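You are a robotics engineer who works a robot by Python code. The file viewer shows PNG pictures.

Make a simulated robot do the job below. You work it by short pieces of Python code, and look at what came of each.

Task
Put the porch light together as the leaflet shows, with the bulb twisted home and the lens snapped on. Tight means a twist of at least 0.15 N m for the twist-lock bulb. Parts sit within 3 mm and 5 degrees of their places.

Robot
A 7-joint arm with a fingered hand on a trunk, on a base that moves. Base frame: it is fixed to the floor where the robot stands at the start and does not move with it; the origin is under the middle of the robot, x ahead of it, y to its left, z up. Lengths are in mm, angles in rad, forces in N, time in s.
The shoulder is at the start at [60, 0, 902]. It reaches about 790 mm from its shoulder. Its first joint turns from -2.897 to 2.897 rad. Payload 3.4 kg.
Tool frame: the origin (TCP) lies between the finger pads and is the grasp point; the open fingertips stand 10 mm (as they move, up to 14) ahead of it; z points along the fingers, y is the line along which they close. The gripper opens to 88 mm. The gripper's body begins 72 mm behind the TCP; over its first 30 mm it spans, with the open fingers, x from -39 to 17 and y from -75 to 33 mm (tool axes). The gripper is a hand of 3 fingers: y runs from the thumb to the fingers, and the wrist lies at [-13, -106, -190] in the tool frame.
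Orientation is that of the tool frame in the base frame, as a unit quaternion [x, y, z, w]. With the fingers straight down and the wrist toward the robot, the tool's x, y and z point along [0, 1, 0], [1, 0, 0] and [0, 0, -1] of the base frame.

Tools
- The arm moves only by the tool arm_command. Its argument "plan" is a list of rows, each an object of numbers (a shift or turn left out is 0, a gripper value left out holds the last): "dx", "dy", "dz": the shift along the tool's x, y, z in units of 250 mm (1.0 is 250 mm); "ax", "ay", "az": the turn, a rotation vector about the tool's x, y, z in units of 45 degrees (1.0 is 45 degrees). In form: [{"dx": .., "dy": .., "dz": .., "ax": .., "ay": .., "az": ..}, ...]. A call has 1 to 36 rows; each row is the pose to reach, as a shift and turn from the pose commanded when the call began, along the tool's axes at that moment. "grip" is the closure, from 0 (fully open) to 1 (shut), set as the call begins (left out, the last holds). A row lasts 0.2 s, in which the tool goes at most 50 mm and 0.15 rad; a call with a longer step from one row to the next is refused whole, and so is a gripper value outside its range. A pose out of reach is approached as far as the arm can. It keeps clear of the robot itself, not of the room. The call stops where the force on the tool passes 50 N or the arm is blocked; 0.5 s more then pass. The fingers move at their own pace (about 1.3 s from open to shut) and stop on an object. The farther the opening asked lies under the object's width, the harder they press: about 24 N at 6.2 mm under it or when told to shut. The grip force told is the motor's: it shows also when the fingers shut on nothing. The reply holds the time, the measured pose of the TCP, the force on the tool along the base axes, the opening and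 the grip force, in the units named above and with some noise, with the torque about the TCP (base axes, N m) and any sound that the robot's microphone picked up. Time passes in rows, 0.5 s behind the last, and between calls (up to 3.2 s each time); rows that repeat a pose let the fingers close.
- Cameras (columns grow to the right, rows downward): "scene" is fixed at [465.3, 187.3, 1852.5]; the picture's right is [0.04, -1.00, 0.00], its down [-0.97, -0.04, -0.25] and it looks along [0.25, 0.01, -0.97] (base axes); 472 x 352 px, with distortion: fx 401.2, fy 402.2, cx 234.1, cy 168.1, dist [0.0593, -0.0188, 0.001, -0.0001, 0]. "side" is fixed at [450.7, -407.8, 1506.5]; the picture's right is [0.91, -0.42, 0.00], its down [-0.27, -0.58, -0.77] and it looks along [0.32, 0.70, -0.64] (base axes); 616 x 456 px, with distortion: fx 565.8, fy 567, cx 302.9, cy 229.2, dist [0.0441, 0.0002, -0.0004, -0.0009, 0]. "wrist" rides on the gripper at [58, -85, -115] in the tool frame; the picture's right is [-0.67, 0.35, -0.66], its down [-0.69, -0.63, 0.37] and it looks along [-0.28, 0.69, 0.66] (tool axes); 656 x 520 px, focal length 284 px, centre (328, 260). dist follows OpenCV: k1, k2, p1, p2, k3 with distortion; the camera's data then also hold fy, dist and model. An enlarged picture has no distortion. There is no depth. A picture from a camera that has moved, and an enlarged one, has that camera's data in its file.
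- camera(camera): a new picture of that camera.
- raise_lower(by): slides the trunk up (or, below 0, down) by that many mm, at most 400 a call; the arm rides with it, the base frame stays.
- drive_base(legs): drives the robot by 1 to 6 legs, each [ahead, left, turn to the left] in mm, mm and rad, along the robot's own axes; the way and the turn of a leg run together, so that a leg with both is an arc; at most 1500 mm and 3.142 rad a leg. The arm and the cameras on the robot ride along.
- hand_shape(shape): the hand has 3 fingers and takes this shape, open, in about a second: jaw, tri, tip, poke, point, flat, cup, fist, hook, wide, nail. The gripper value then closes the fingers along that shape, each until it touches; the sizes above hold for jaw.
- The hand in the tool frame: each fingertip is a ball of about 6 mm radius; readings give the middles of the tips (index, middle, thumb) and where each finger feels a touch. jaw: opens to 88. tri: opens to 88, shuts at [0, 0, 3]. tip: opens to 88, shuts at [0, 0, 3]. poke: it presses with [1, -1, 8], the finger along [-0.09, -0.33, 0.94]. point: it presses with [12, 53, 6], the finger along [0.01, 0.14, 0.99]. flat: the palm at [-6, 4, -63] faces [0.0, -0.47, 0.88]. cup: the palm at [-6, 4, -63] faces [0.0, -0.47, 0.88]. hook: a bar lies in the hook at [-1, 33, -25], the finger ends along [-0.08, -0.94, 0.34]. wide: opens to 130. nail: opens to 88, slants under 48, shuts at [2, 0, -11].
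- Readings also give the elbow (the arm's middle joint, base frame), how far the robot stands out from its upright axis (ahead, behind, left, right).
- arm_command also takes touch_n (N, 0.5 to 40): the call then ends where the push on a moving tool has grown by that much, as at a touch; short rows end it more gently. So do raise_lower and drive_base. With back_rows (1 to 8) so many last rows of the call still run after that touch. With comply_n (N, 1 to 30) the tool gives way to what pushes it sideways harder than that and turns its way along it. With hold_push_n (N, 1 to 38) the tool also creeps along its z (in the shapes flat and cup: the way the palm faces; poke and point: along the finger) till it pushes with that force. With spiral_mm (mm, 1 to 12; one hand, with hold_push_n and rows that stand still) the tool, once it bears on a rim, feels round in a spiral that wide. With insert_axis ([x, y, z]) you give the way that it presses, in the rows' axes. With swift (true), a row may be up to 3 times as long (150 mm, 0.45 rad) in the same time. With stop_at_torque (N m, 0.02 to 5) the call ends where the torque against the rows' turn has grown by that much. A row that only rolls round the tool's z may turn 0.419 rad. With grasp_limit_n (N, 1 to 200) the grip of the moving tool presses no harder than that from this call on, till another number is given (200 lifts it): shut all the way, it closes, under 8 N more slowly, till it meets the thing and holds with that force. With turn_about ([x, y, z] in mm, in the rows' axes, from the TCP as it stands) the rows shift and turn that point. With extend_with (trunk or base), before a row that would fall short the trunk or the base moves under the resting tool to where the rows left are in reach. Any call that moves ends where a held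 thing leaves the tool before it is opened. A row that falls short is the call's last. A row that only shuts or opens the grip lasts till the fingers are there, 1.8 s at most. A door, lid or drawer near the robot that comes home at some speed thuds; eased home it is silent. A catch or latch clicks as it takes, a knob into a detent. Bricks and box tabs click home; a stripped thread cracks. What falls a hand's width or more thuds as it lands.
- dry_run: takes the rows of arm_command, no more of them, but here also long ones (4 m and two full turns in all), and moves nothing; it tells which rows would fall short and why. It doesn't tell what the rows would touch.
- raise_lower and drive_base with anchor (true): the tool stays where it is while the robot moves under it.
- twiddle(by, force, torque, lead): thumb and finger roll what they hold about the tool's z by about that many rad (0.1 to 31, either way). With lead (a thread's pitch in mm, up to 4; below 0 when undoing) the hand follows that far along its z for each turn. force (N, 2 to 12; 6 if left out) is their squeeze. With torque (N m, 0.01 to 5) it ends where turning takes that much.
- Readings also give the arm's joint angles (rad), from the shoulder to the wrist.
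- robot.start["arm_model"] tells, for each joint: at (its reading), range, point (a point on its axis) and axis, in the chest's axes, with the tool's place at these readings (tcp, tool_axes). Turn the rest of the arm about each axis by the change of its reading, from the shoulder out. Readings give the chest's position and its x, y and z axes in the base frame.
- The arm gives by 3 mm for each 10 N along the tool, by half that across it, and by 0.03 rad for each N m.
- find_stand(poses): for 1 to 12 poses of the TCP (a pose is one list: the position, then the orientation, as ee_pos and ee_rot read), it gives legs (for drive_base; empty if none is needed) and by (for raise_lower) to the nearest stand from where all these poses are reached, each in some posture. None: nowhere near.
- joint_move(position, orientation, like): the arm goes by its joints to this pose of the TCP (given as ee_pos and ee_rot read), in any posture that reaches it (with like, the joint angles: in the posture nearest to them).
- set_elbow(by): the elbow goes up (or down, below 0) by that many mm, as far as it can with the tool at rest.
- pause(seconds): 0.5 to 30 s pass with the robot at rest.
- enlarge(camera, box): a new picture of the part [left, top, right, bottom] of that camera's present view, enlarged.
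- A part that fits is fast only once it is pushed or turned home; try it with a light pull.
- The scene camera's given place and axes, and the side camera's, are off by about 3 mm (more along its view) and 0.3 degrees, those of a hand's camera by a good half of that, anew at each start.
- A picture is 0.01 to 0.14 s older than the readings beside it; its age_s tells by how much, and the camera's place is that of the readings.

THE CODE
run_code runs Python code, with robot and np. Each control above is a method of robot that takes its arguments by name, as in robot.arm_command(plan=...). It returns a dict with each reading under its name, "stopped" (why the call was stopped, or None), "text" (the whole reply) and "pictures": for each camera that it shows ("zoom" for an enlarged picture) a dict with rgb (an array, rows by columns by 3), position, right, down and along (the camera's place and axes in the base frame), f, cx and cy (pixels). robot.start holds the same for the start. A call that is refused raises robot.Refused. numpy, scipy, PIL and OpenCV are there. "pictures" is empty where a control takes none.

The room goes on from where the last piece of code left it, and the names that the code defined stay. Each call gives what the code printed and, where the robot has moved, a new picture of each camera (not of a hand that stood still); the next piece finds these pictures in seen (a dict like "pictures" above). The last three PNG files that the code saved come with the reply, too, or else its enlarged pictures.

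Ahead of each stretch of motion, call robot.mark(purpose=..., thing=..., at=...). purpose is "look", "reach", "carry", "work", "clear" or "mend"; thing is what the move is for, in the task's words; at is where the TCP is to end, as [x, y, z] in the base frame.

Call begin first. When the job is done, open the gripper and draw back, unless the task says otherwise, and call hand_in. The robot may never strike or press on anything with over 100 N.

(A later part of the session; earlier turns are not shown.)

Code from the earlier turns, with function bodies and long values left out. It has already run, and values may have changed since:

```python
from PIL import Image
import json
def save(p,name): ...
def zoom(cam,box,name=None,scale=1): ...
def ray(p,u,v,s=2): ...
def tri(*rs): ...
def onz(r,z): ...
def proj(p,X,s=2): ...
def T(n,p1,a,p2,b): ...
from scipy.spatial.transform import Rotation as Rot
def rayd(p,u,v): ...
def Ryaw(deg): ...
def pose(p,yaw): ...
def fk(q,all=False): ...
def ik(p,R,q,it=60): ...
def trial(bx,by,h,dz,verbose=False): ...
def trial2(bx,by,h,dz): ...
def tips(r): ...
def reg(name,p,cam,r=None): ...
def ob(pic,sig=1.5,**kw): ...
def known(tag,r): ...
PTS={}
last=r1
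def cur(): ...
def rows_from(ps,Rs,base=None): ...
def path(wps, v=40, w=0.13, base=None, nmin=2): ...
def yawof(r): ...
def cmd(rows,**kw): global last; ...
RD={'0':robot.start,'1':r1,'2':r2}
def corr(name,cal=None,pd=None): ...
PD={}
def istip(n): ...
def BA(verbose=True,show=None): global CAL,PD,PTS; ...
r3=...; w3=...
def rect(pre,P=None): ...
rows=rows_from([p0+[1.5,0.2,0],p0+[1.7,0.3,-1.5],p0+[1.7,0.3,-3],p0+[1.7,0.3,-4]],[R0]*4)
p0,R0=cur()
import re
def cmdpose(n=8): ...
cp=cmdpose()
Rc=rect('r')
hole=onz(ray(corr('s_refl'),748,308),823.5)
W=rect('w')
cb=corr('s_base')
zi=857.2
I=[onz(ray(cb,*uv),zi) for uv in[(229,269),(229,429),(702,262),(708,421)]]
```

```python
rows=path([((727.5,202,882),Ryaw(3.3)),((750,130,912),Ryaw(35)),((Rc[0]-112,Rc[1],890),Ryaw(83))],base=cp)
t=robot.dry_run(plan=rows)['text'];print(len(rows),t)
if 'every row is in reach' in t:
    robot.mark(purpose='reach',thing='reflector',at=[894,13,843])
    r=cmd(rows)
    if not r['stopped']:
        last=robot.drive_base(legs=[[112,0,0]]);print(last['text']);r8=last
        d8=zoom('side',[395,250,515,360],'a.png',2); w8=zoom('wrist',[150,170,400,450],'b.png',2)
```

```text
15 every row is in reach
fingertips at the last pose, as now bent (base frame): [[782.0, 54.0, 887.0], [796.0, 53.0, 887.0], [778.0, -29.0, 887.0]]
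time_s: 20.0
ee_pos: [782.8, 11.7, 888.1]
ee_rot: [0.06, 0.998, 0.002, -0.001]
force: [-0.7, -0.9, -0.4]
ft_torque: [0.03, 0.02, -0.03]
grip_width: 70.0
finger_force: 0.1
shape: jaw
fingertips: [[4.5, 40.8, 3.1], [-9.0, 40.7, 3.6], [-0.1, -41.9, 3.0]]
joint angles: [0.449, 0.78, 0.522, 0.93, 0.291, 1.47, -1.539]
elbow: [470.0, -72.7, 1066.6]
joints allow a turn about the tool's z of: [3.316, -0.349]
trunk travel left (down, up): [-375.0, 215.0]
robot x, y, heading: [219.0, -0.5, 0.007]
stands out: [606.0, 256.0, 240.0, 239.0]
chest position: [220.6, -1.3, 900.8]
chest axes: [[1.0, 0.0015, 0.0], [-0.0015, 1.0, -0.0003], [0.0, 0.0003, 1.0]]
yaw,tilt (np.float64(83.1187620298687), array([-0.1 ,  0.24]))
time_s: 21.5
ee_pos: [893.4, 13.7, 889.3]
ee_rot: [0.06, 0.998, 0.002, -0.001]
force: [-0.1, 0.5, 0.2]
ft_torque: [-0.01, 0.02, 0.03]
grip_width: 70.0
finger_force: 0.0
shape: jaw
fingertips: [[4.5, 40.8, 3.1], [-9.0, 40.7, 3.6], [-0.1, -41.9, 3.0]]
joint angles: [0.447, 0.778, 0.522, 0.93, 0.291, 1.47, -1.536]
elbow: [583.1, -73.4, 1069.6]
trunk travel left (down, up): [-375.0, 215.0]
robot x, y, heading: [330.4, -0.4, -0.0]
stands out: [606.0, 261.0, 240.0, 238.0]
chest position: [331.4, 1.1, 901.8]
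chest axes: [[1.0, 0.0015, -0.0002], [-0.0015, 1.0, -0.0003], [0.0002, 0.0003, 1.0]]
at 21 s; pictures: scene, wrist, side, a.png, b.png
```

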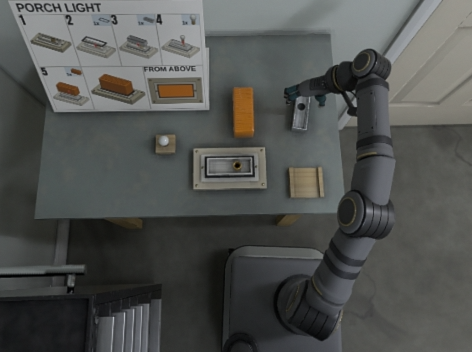

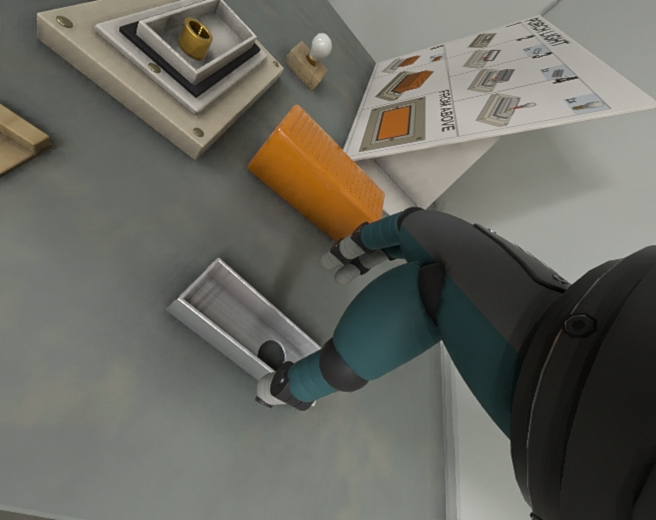

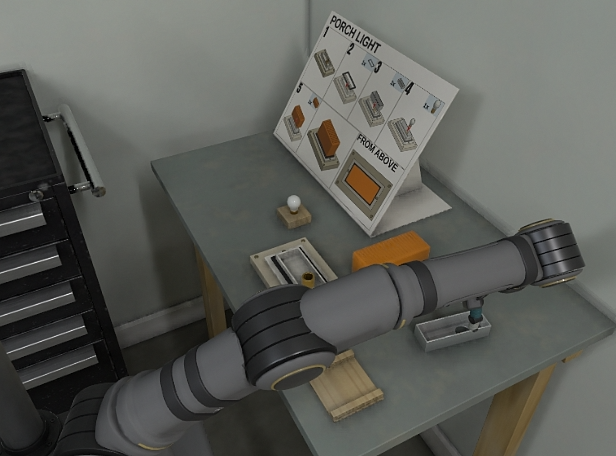

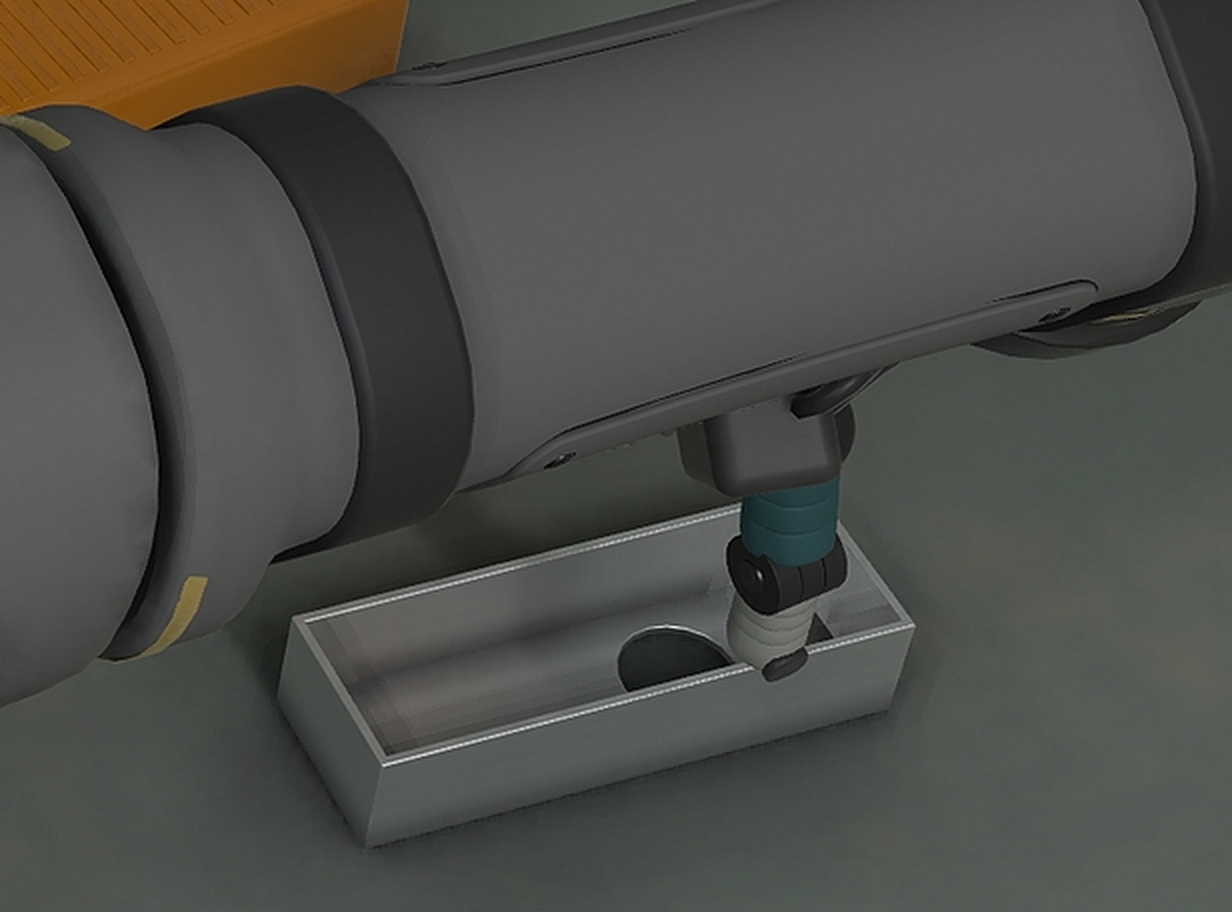

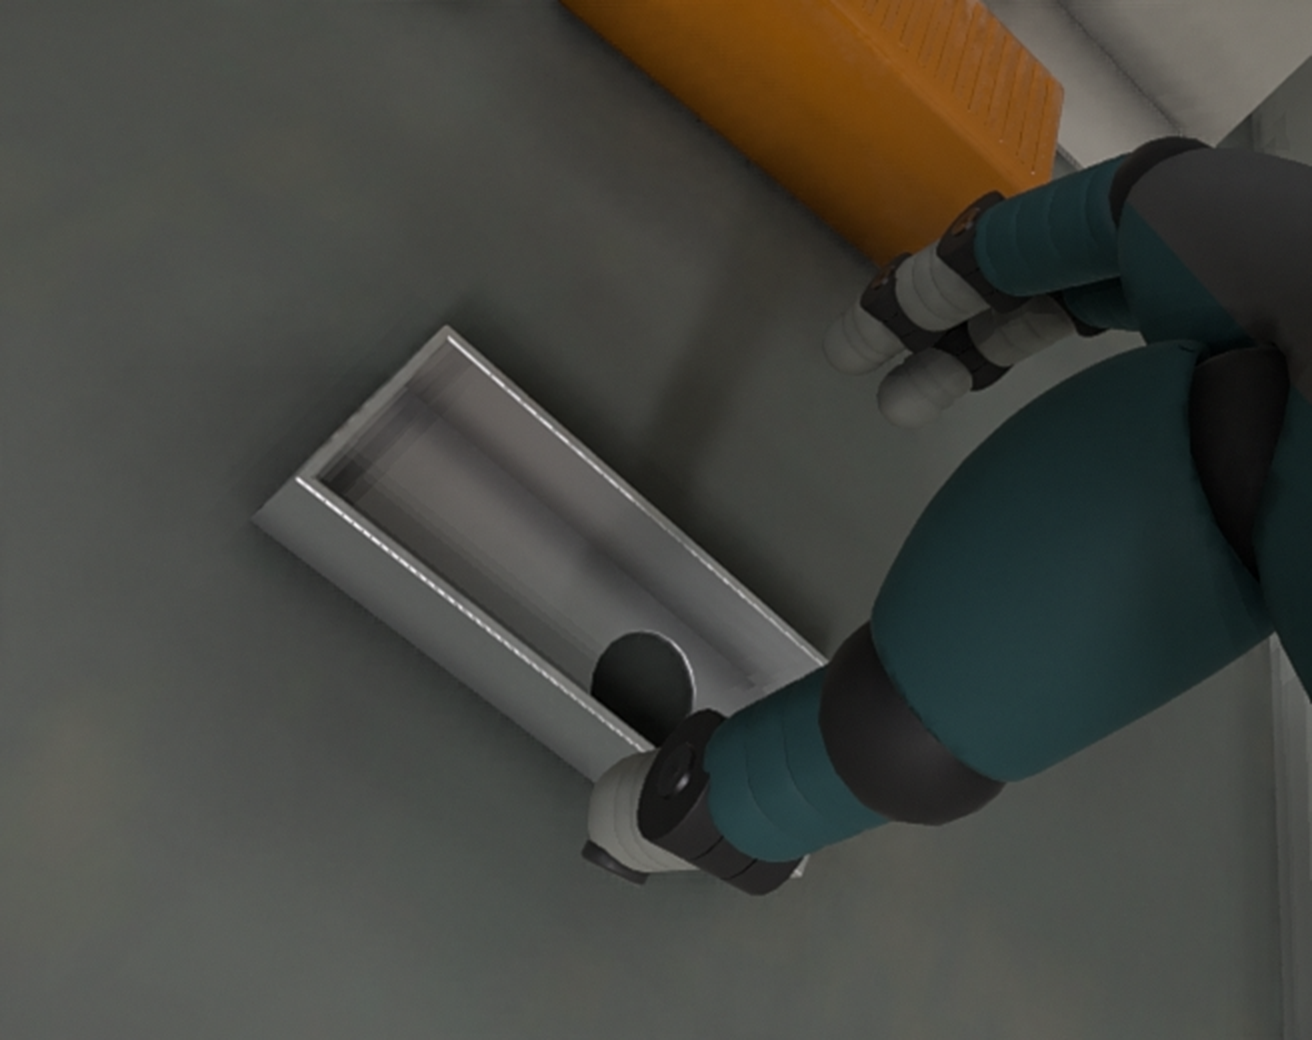

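```python
RD['8']=r8
w8b=zoom('wrist',[120,0,400,245],'a.png',2)
reg('w8',w8,'wrist','8');reg('w8b',w8b,'wrist','8');reg('d8',d8,'side')
ob('w8',2.5,rNL=(447,325),rNR=(296,477),rFR=(802,879))
ob('w8',6,m8=(911,394),i8=(854,343))
ob('d8',rNL=(292,617),rNR=(384,765),rFR=(916,624));ob('d8',6,t8=(767,628))
for k in ('sFR','sFL','sR','sock','wFR','wNR','wFL','bulb'):print(k,proj(corr('w8b'),PTS[k]))
```

```text
sFR [393.94 556.44]
sFL [722.57 266.74]
sR [203.76 280.23]
sock [394.6  118.53]
wFR [385.08 305.41]
wNR [143.34  85.72]
wFL [638.33 149.85]
bulb [917.47 188.94]
at 21 s; pictures: a.png
```

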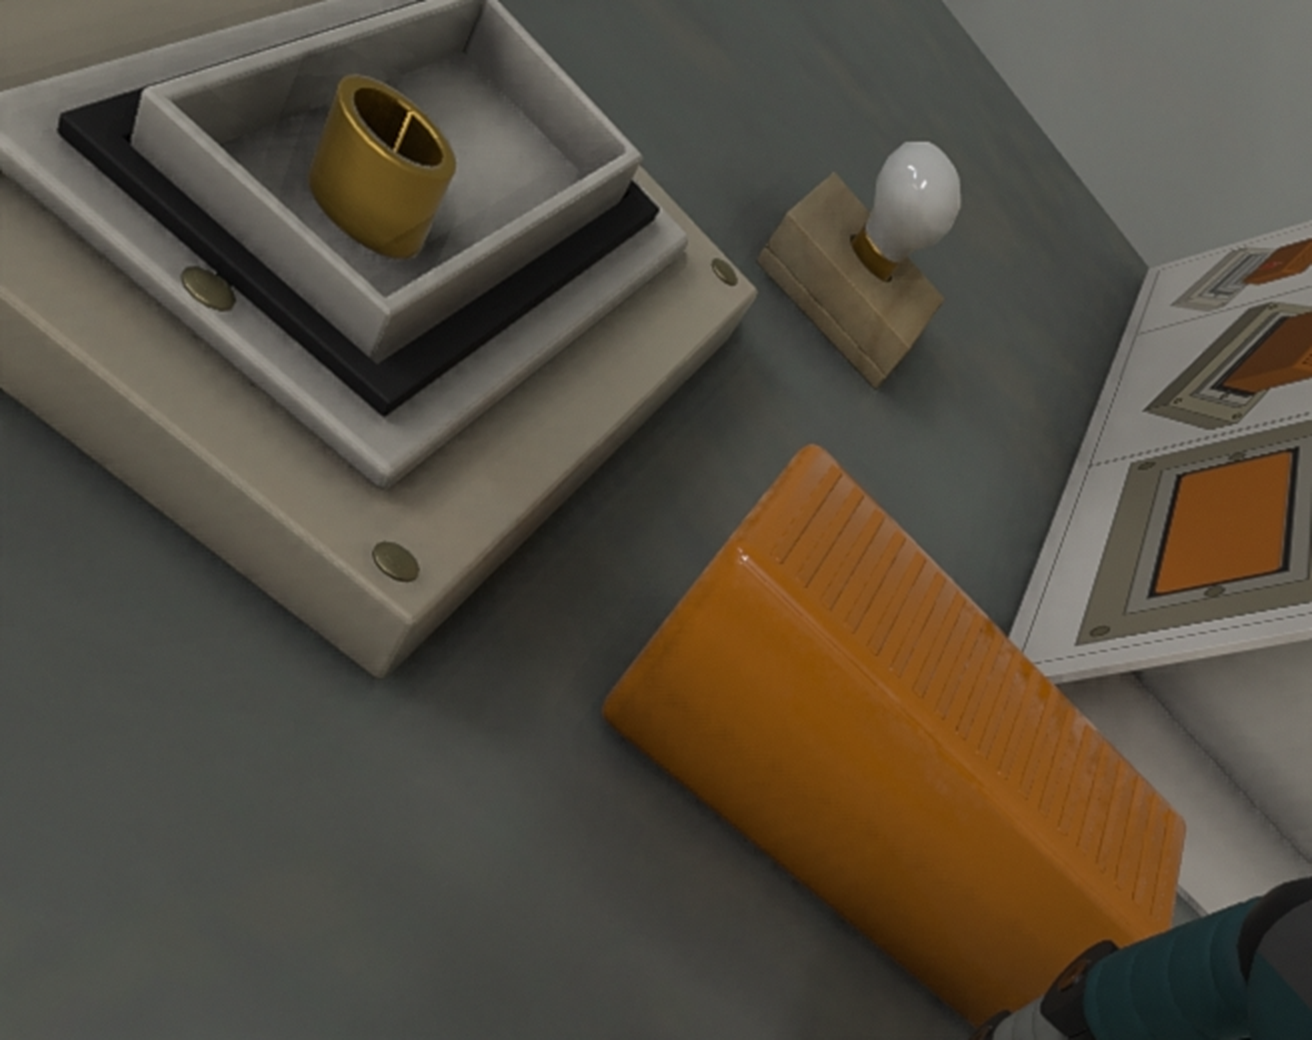

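```python
ob('w8b',2.5,sFR=(395,561),sFL=(723,271),sR=(208,288),sock=(397,124),wFR=(388,311),wNR=(143,90),wFL=(641,156),bulb=(917,192),kNL=(834,173),kFL=(944,298))
BA(show='rb');Rc=rect('r');W=rect('w')
cp=cmdpose()
print('target',Rc-PD['8'][:3])
```

```text
{'scene': array([-0.3 ,  0.17, -4.53,  0.87,  6.54,  1.54]), 'side': array([ 0.66, -1.27, -5.24,  0.53, -2.  , -1.46]), 'wrist': array([-0.02, -0.71, -1.1 ,  1.  ,  1.69,  2.36])}
{'0': array([-0.25, -0.46, -0.01,  1.65, -2.  ,  1.06]), '1': array([ 0.72, -0.52,  0.48, -1.2 ,  2.32,  0.19]), '2': array([-0.48, -0.29, -0.27, -0.51, -0.6 , -1.53]), '4': array([ 0.86,  0.47, -0.37,  0.39, -0.35, -0.92]), '5': array([-0.95, -0.46, -0.52, -0.11,  0.17, -0.36]), '3': array([ 0.1 ,  0.96,  0.26, -0.16, -0.37,  0.29]), '8': array([-0.  ,  0.38, -0.  ,  0.54,  0.47,  0.21])}
bulb [788.43 376.06 861.82] [0.67 0.69 0.82]
rFL [950.17  24.32 843.47] [0.91 0.73 1.1 ]
rFR [945.79 -11.52 843.98] [0.88 0.71 0.96]
rNL [842.92  37.73 843.51] [0.68 0.63 0.85]
rNR [838.64   1.71 843.75] [0.67 0.63 0.83]
res s_base wNL [-0.32  2.9 ]
res w_base1 sR [-0.02 -3.61]
res d_hand2 i2 [ 7.93 -1.6 ]
res w2a i2 [14.13  1.03]
res w4 sR [-0.7  -4.97]
res w8 m8 [-12.8   -1.07]
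r c [894.38  13.06 843.68] L [ 4.33 35.93 -0.37] 36.19 W [107.2  -13.32   0.1 ] 108.02 yaw -6.88 -7.08
w c [727.86 202.59 856.32] L [ -6.3  114.86  -0.38] 115.03 W [42.69  2.03  0.59] 42.74 yaw 3.14 2.72
commanded [893.64  13.19 889.15] measured [893.4, 13.7, 889.3] rot diff deg [ 0.1  -0.54  0.11]
target [894.38  12.68 843.68]
at 21 s; pictures: scene, wrist, side
```

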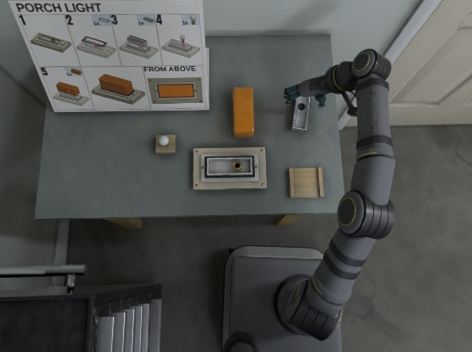

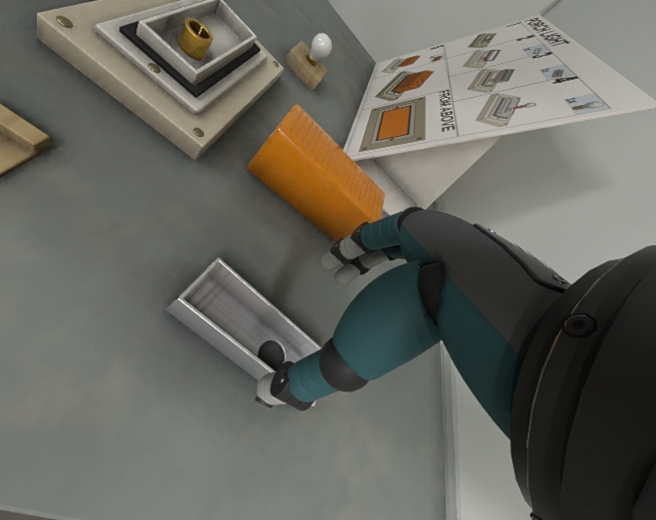

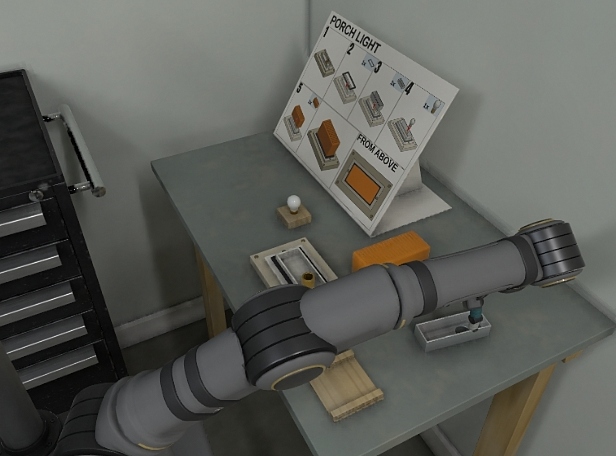

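```python
robot.mark(purpose='reach',thing='reflector',at=[894,13,842])
r=cmd(path([((894.4,13.0,842.0),Ryaw(83.0))],v=12,base=cp),grip=0.4,touch_n=5)
if not r['stopped']:
    r9=cmd([{}],grip=0.8,grasp_limit_n=10)
    w9=zoom('wrist',[150,170,400,450],'b.png',2)
```

```text
time_s: 23.9
ee_pos: [896.0, 14.0, 842.4]
ee_rot: [0.06, 0.998, 0.002, -0.001]
force: [-0.7, 0.9, 0.3]
ft_torque: [0.03, 0.01, -0.02]
grip_width: 53.0
finger_force: 0.1
shape: jaw
fingertips: [[4.5, 32.9, 3.5], [-9.0, 32.6, 3.9], [0.1, -32.8, 2.8]]
joint angles: [0.466, 0.803, 0.518, 1.049, 0.291, 1.349, -1.602]
elbow: [583.0, -78.7, 1063.6]
joints allow a turn about the tool's z of: [3.491, -0.349]
trunk travel left (down, up): [-375.0, 215.0]
robot x, y, heading: [330.3, -0.4, -0.0]
stands out: [609.0, 261.0, 240.0, 238.0]
chest position: [331.2, 1.1, 901.8]
chest axes: [[1.0, 0.0016, -0.0001], [-0.0016, 1.0, -0.0003], [0.0001, 0.0003, 1.0]]
yaw,tilt (np.float64(83.1187620298687), array([-0.1 ,  0.24]))
time_s: 25.6
ee_pos: [895.9, 14.2, 842.4]
ee_rot: [0.06, 0.998, 0.002, -0.001]
force: [0.2, 0.3, -0.5]
mean force: [-0.15, -0.14, 0.15]
ft_torque: [0.0, -0.01, 0.01]
grip_width: 18.7
finger_force: 0.0
shape: jaw
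fingertips: [[4.8, 13.6, 3.0], [-9.2, 14.9, 3.3], [-0.2, -15.9, 2.2]]
joint angles: [0.466, 0.803, 0.518, 1.049, 0.291, 1.349, -1.602]
elbow: [583.0, -78.7, 1063.6]
joints allow a turn about the tool's z of: [3.491, -0.349]
trunk travel left (down, up): [-375.0, 215.0]
robot x, y, heading: [330.3, -0.4, -0.0]
stands out: [609.0, 261.0, 240.0, 238.0]
chest position: [331.2, 1.1, 901.8]
chest axes: [[1.0, 0.0016, 0.0], [-0.0016, 1.0, -0.0003], [0.0, 0.0003, 1.0]]
yaw,tilt (np.float64(83.1187620298687), array([-0.1 ,  0.24]))
at 26 s; pictures: scene, wrist, side, b.png
```

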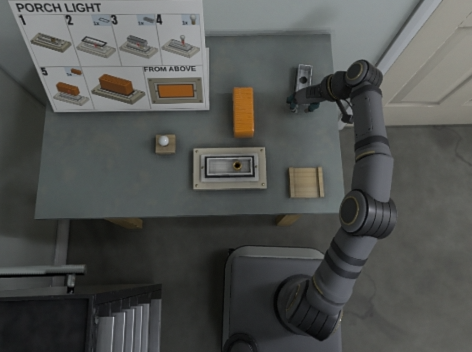

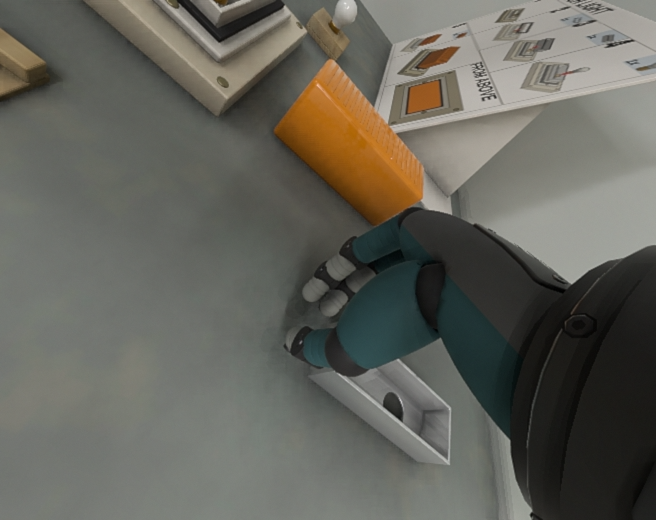

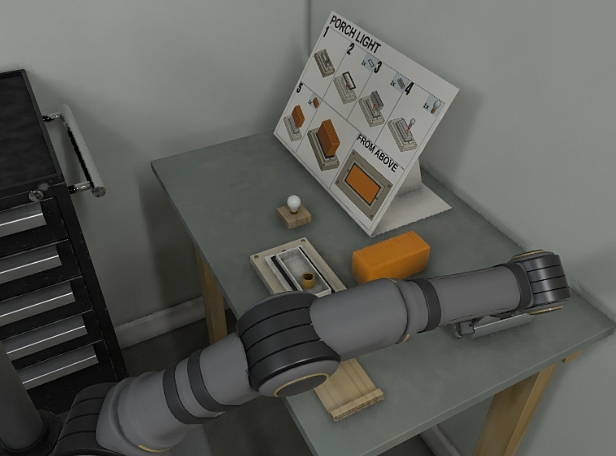

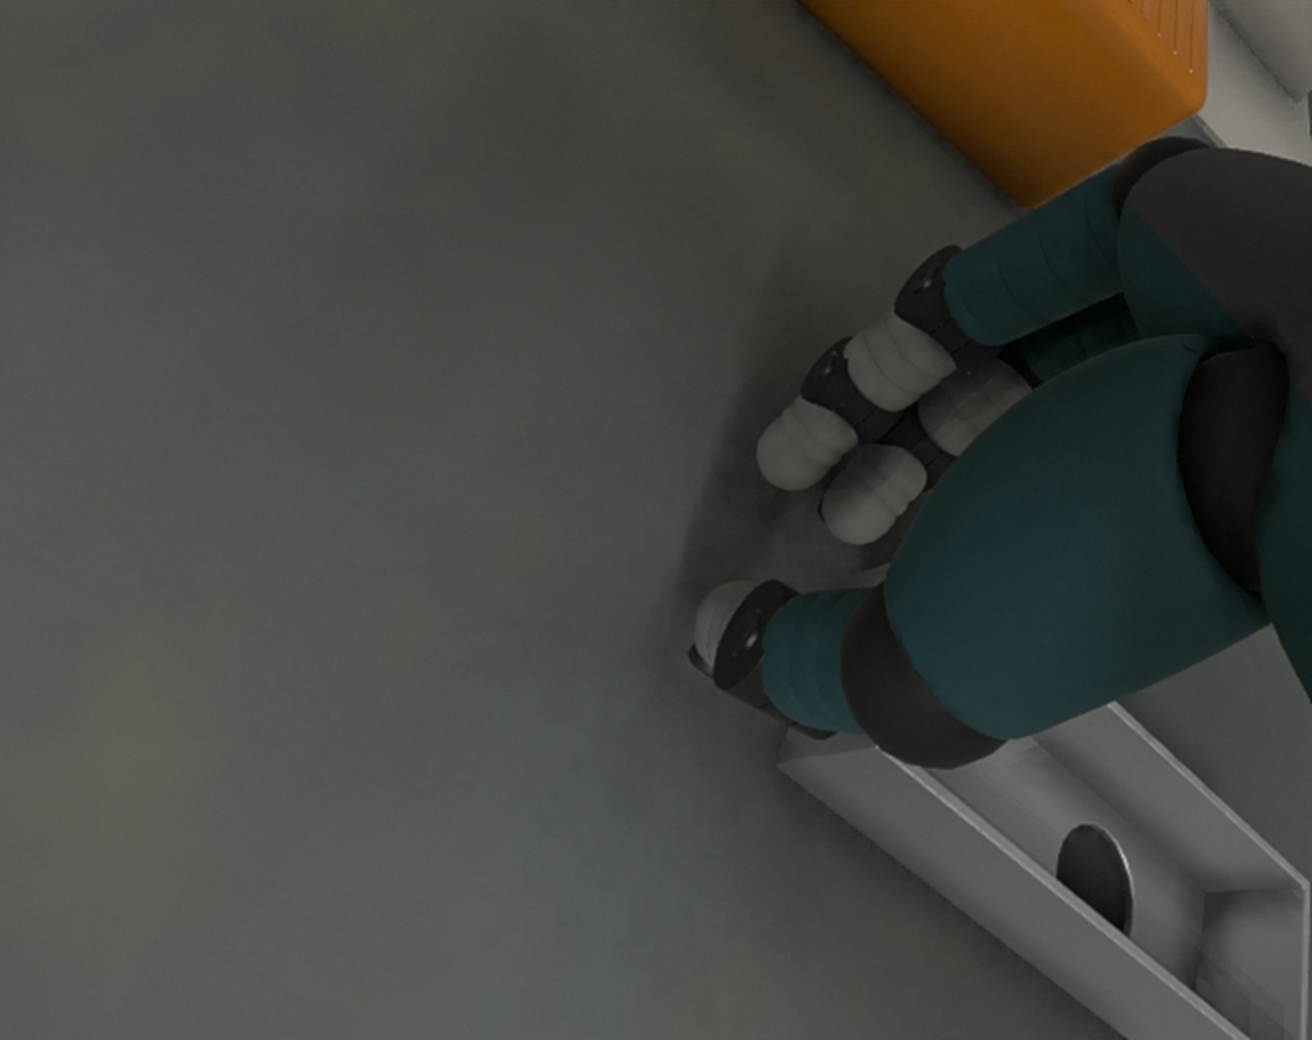

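```python
s9=zoom('scene',[270,52,350,124],'a.png',2); d9=zoom('side',[435,280,555,360],'b.png',2); w9b=zoom('wrist',[270,310,490,490],'c.png',2)
print(r['text']); print(r9.keys())
```

```text
time_s: 23.9
ee_pos: [896.0, 14.0, 842.4]
ee_rot: [0.06, 0.998, 0.002, -0.001]
force: [-0.7, 0.9, 0.3]
ft_torque: [0.03, 0.01, -0.02]
grip_width: 53.0
finger_force: 0.1
shape: jaw
fingertips: [[4.5, 32.9, 3.5], [-9.0, 32.6, 3.9], [0.1, -32.8, 2.8]]
joint angles: [0.466, 0.803, 0.518, 1.049, 0.291, 1.349, -1.602]
elbow: [583.0, -78.7, 1063.6]
joints allow a turn about the tool's z of: [3.491, -0.349]
trunk travel left (down, up): [-375.0, 215.0]
robot x, y, heading: [330.3, -0.4, -0.0]
stands out: [609.0, 261.0, 240.0, 238.0]
chest position: [331.2, 1.1, 901.8]
chest axes: [[1.0, 0.0016, -0.0001], [-0.0016, 1.0, -0.0003], [0.0001, 0.0003, 1.0]]
dict_keys(['stopped', 'text', 'time_s', 'ee_pos', 'ee_rot', 'force', 'mean force', 'ft_torque', 'grip_width', 'finger_force', 'shape', 'fingertips', 'joint angles', 'elbow', "joints allow a turn about the tool's z of", 'trunk travel left (down, up)', 'robot x, y, heading', 'stands out', 'chest position', 'chest axes', 'pictures'])
at 26 s; pictures: a.png, b.png, c.png
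```

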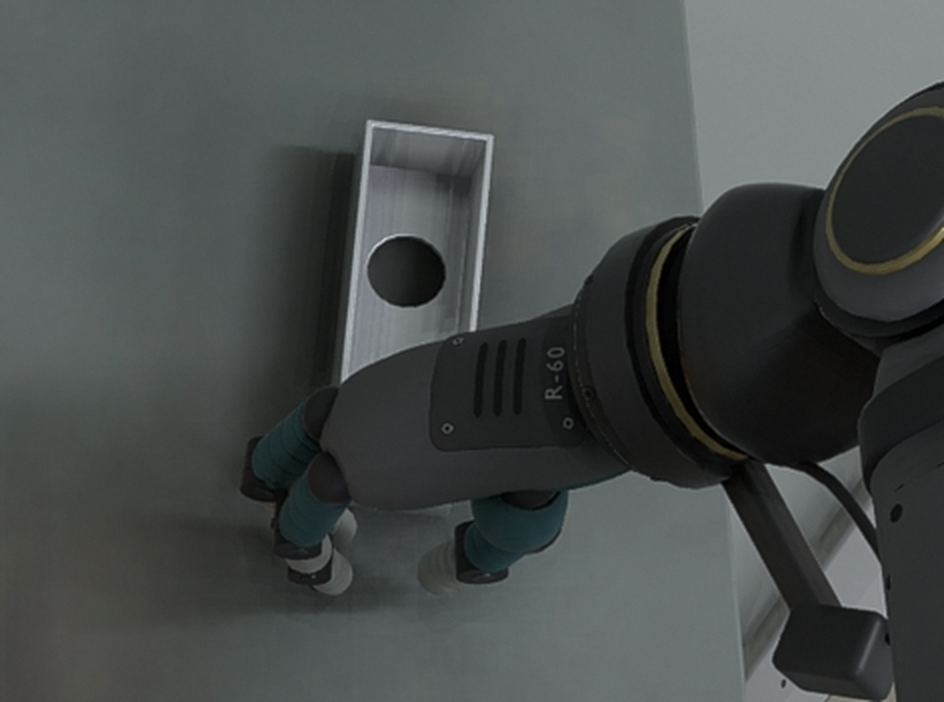

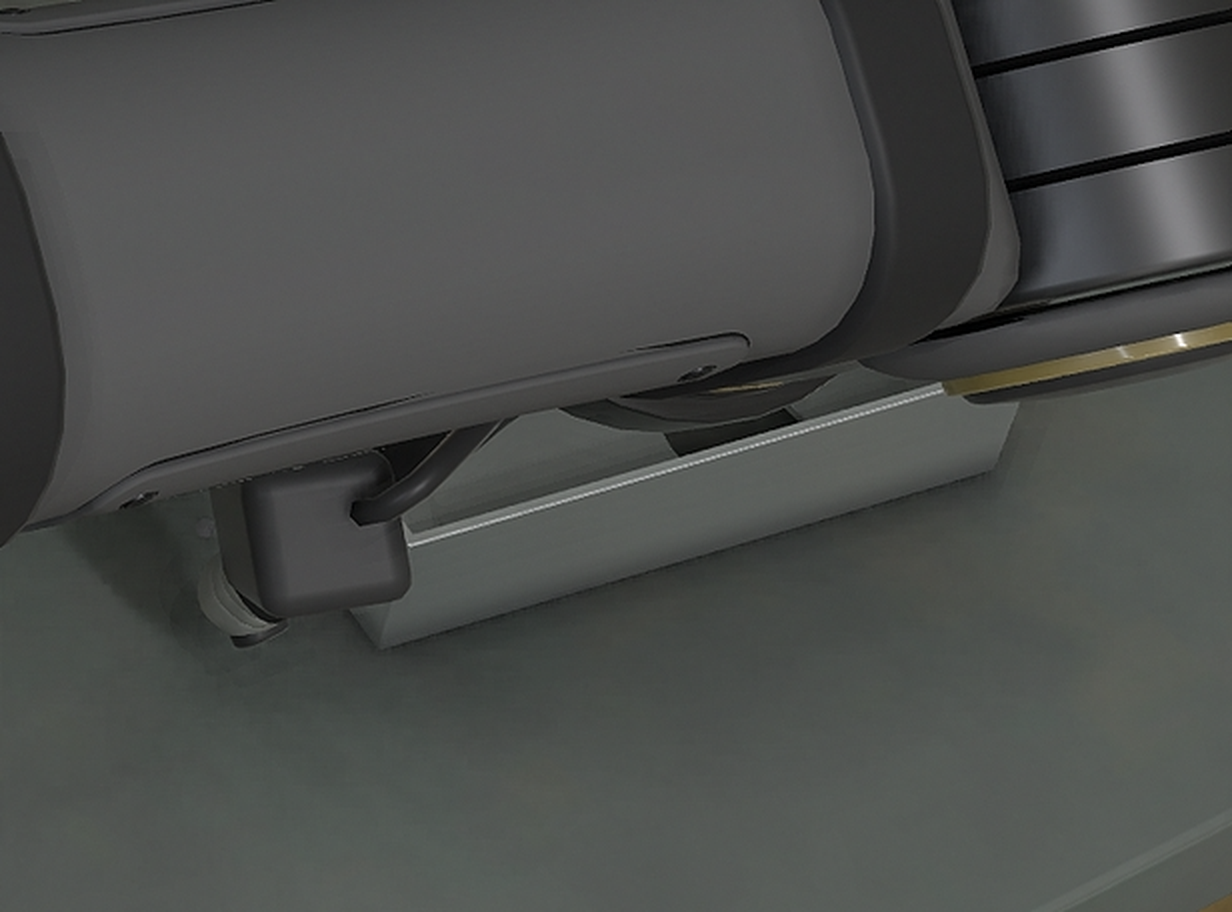

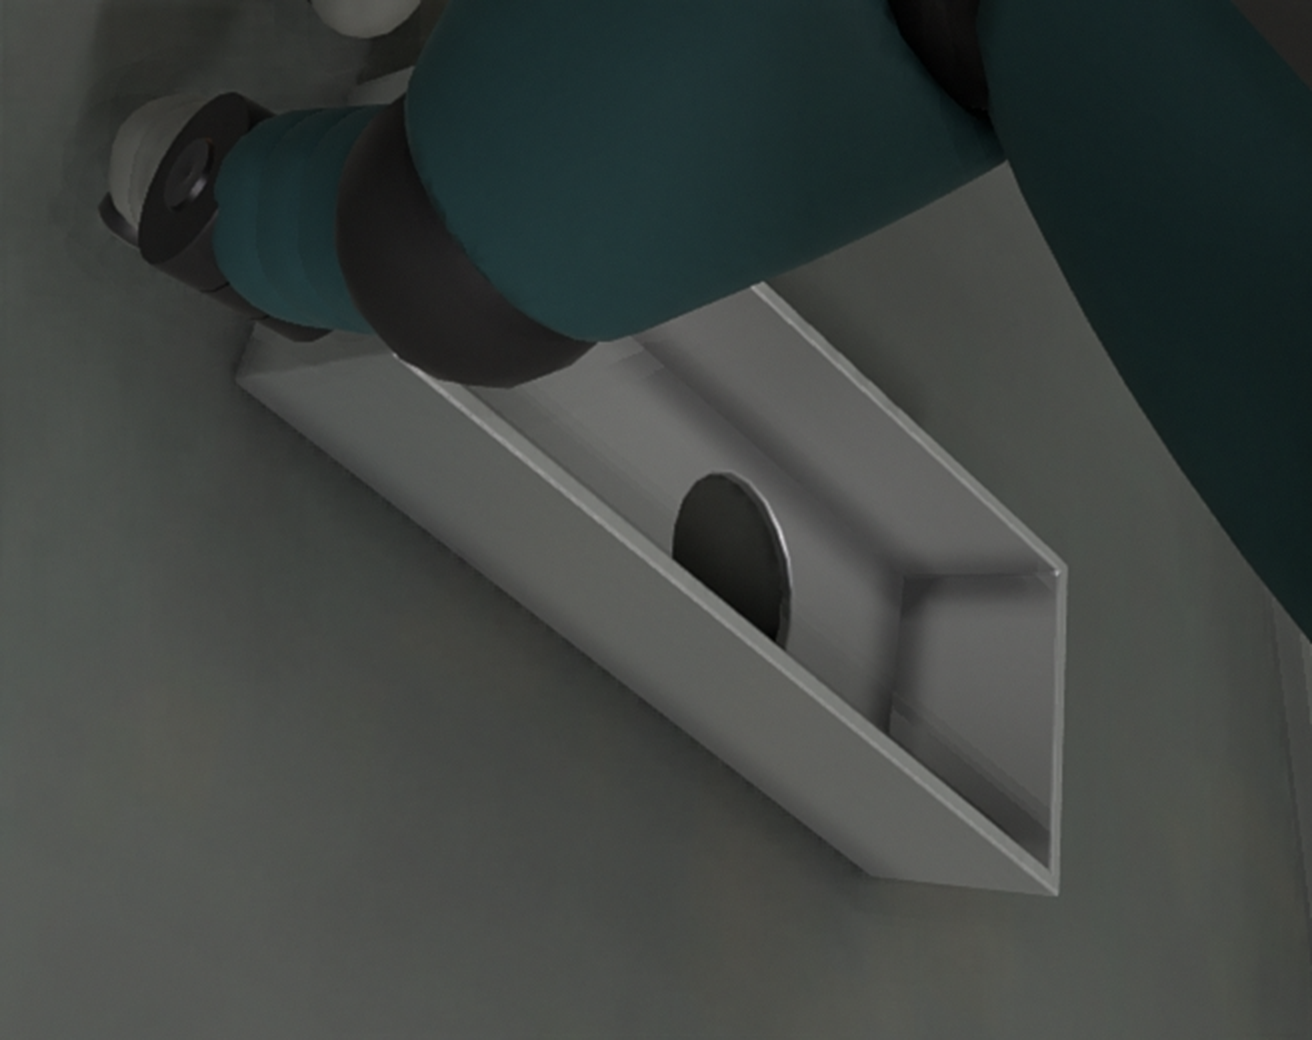

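```python
print(r['pictures'].keys())
for k,n in (('wrist','a.png'),):
    Image.fromarray(np.asarray(r['pictures'][k]['rgb']).astype('uint8')).crop((150,170,450,470)).resize((1050,1050),Image.LANCZOS).save(n)
RD['9']=r9;reg('s9',s9,'scene');reg('d9',d9,'side');reg('w9b',w9b,'wrist','9')
ob('s9',qFL=(367,120),qFR=(494,135));ob('w9b',3,qFL=(1067,567),qFR=(1057,894),qNRb=(236,378),qFRb=(872,875));ob('d9',qNRb=(383,650),qFRb=(992,470))
BA(show='q')
```

```text
dict_keys([])
Traceback (most recent call last):
  File "code33", line 4, in <module>
    Image.fromarray(np.asarray(r['pictures'][k]['rgb']).astype('uint8')).crop((150,170,450,470)).resize((1050,1050),Image.LANCZOS).save(n)
                               ~~~~~~~~~~~~~^^^
KeyError: 'wrist'
at 26 s; pictures: none, as the robot has not moved
```

```python
RD['9']=r9;reg('s9',s9,'scene');reg('d9',d9,'side');reg('w9b',w9b,'wrist','9')
ob('s9',qFL=(367,120),qFR=(494,135));ob('w9b',3,qFL=(1067,567),qFR=(1057,894),qNRb=(236,378),qFRb=(872,875));ob('d9',qNRb=(383,650),qFRb=(992,470))
BA(show='q')
ax=PTS['qFRb']-PTS['qNRb'];print(ax,np.degrees(np.arctan2(ax[1],ax[0])))
u=np.array([ax[0],ax[1],0]);u/=np.linalg.norm(u)
Q=(PTS['qFL']+PTS['qFR'])/2-54*u;print('centre',Q)
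sb=zoom('scene',[200,190,360,300],'a.png',2);reg('sb',sb,'scene')
```

```text
{'scene': array([-0.52,  0.4 , -4.71,  1.08,  6.92,  1.99]), 'side': array([ 0.5 , -1.09, -5.38,  0.64, -1.74, -1.12]), 'wrist': array([ 0.09, -0.71, -1.06,  0.88,  1.58,  2.59])}
{'0': array([-0.24, -0.49,  0.01,  1.55, -2.06,  0.9 ]), '1': array([ 0.73, -0.63,  0.51, -1.31,  2.34,  0.  ]), '2': array([-0.61, -0.4 , -0.26, -0.47, -0.55, -1.54]), '4': array([ 0.81,  0.37, -0.37,  0.37, -0.37, -1.05]), '5': array([-1.02, -0.56, -0.5 , -0.1 ,  0.17, -0.42]), '3': array([ 0.07,  0.83,  0.25, -0.16, -0.38,  0.21]), '8': array([-0.17,  0.12, -0.02,  0.61,  0.51,  0.07]), '9': array([ 0.46,  0.81, -0.03, -0.12,  0.25,  0.65])}
qFL [1030.21   18.91  843.8 ] [1.05 0.74 1.09]
qFR [1026.38  -16.87  844.04] [1.08 0.73 1.08]
qFRb [1025.97  -17.09  820.81] [1.36 0.88 1.35]
qNRb [922.1   -4.43 816.49] [2.58 2.04 3.73]
res s_base wNL [-0.3   2.89]
res w_base1 sR [-0.04 -3.62]
res d_hand2 i2 [ 7.55 -1.81]
res w2a i2 [13.49  0.82]
res w4 sR [-0.65 -4.87]
res w8 m8 [-13.33  -1.25]
[103.87 -12.65   4.32] -6.945926469663056
centre [974.69   7.55 843.92]
at 26 s; pictures: a.png
```

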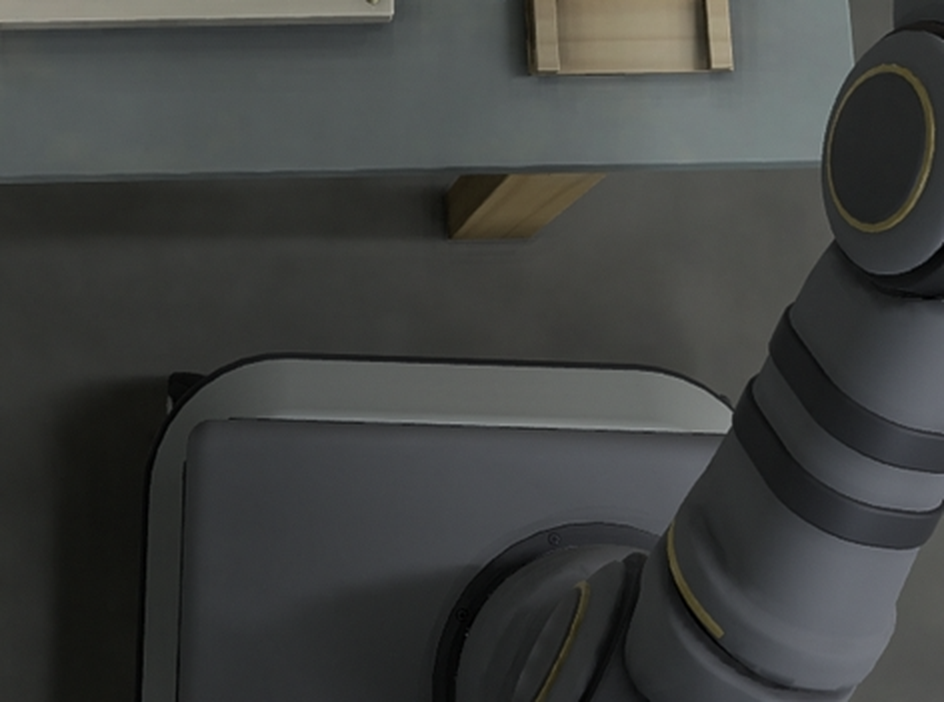

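```python
c=corr('sb')
print('foot',onz(ray(c,449,239),0),onz(ray(c,526,238),0))
for z in (100,200,300): print(z,'front',onz(ray(c,490,357),z),'left',onz(ray(c,143,600),z),'caster',onz(ray(c,172,374),z-60))
print('edge',onz(ray(c,490,167),821))
seq=[((975,7,842),84),((975,7,870),84),((850,60,920),45),((727,202,862),3),((788,376,864),40),((728,182,885),45),((728,182,885),-45),((878,172,865),93)]
trial(385,-8,0,0,True)
```

```text
foot [678.04  -8.63  -0.  ] [680.87 -68.57   0.  ]
100 front [582.   -28.53 100.  ] left [404.05 216.92 100.  ] caster [565.36 202.66  40.  ]
200 front [575.27 -16.22 200.  ] left [407.45 215.26 200.  ] caster [559.76 201.84 140.  ]
300 front [568.54  -3.91 300.  ] left [410.85 213.6  300.  ] caster [554.17 201.02 240.  ]
edge [615.29  60.5  821.  ]
(975, 7, 842) 84 [0.38, 0.95, 0.52, 0.78, 0.23, 1.45, -1.56] 0.0 elbow [ 664.76  -78.72 1027.79] w [ 976.55  -99.59 1031.81]
(975, 7, 870) 84 [0.36, 0.96, 0.52, 0.67, 0.22, 1.54, -1.51] 0.0 elbow [ 666.87  -73.53 1026.87] w [ 976.54  -99.59 1059.81]
(850, 60, 920) 45 [0.65, -0.01, 0.6, 1.86, 0.6, 0.92, -1.12] 0.0 elbow [ 476.45   -8.59 1162.42] w [ 784.12  -23.83 1109.81]
(727, 202, 862) 3 [0.66, -0.86, 1.11, 2.29, 0.72, 0.74, 0.07] 0.0 elbow [ 315.96  129.03 1083.98] w [ 621.94  183.8  1051.81]
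(788, 376, 864) 40 [1.39, -0.57, 1.97, 1.67, 0.77, 0.66, -0.37] 0.0 elbow [ 449.67  144.77 1114.58] w [ 715.03  298.23 1053.82]
(728, 182, 885) 45 [0.36, -0.48, 0.67, 2.31, 0.85, 0.77, -0.95] 0.0 elbow [ 362.26   45.03 1144.93] w [ 662.13   98.18 1074.83]
(728, 182, 885) -45 [0.99, -1.18, 1.2, 2.0, 0.58, 1.28, 0.86] 0.0 elbow [ 341.03  205.68 1011.57] w [ 644.15  247.91 1074.78]
(878, 172, 865) 93 [0.43, 0.63, 0.87, 1.4, 0.17, 1.14, -1.38] 0.0 elbow [ 612.48  -56.52 1098.46] w [ 896.23   66.96 1054.82]
at 26 s; pictures: none, as the robot has not moved
```

```python
robot.mark(purpose='mend',thing='reflector',at=[975,7,842])
cp=cmdpose(4)
rows=path([((897,13.5,857),Ryaw(83.3)),((919,7,864),Ryaw(83.8))],v=12,base=cp)
r=cmd(rows,grip=0.35)
last=robot.drive_base(legs=[[55,0,0]]);print(last['text']);r10=last
w10=zoom('wrist',[150,170,400,450],'b.png',2); s10=zoom('scene',[270,52,350,124],'a.png',2)
```

```text
commanded [894.52  12.96 842.14] measured [895.9, 14.2, 842.4] rot diff deg [-0.33 -0.52 -0.29]
time_s: 27.3
ee_pos: [919.0, 8.3, 862.6]
ee_rot: [0.056, 0.998, -0.003, -0.001]
force: [-0.1, 0.5, -0.4]
ft_torque: [0.01, -0.02, 0.0]
grip_width: 56.8
finger_force: 0.0
shape: jaw
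fingertips: [[4.4, 34.5, 3.8], [-8.6, 33.8, 2.4], [1.2, -34.9, 2.4]]
joint angles: [0.379, 0.934, 0.496, 0.735, 0.248, 1.508, -1.543]
elbow: [608.1, -66.3, 1032.3]
joints allow a turn about the tool's z of: [3.142, 0.0]
trunk travel left (down, up): [-375.0, 215.0]
robot x, y, heading: [330.3, -0.4, -0.0]
stands out: [630.0, 261.0, 240.0, 238.0]
chest position: [331.3, 1.1, 901.8]
chest axes: [[1.0, 0.0016, -0.0001], [-0.0016, 1.0, -0.0003], [0.0001, 0.0003, 1.0]]
yaw,tilt (np.float64(83.57703903722071), array([-0.13, -0.34]))
time_s: 28.5
ee_pos: [973.9, 8.5, 863.0]
ee_rot: [0.056, 0.998, -0.003, 0.0]
force: [0.5, 0.6, -0.3]
ft_torque: [0.03, -0.01, -0.03]
grip_width: 56.8
finger_force: 0.1
shape: jaw
fingertips: [[4.4, 34.5, 3.8], [-8.6, 33.8, 2.4], [1.2, -34.9, 2.4]]
joint angles: [0.379, 0.934, 0.496, 0.735, 0.248, 1.506, -1.543]
elbow: [664.0, -67.0, 1032.3]
trunk travel left (down, up): [-375.0, 215.0]
robot x, y, heading: [388.6, 2.4, 0.004]
stands out: [631.0, 245.0, 240.0, 237.0]
chest position: [387.3, 0.6, 902.0]
chest axes: [[1.0, 0.0015, -0.0002], [-0.0015, 1.0, -0.0003], [0.0002, 0.0003, 1.0]]
at 28 s; pictures: scene, wrist, side, b.png, a.png
```

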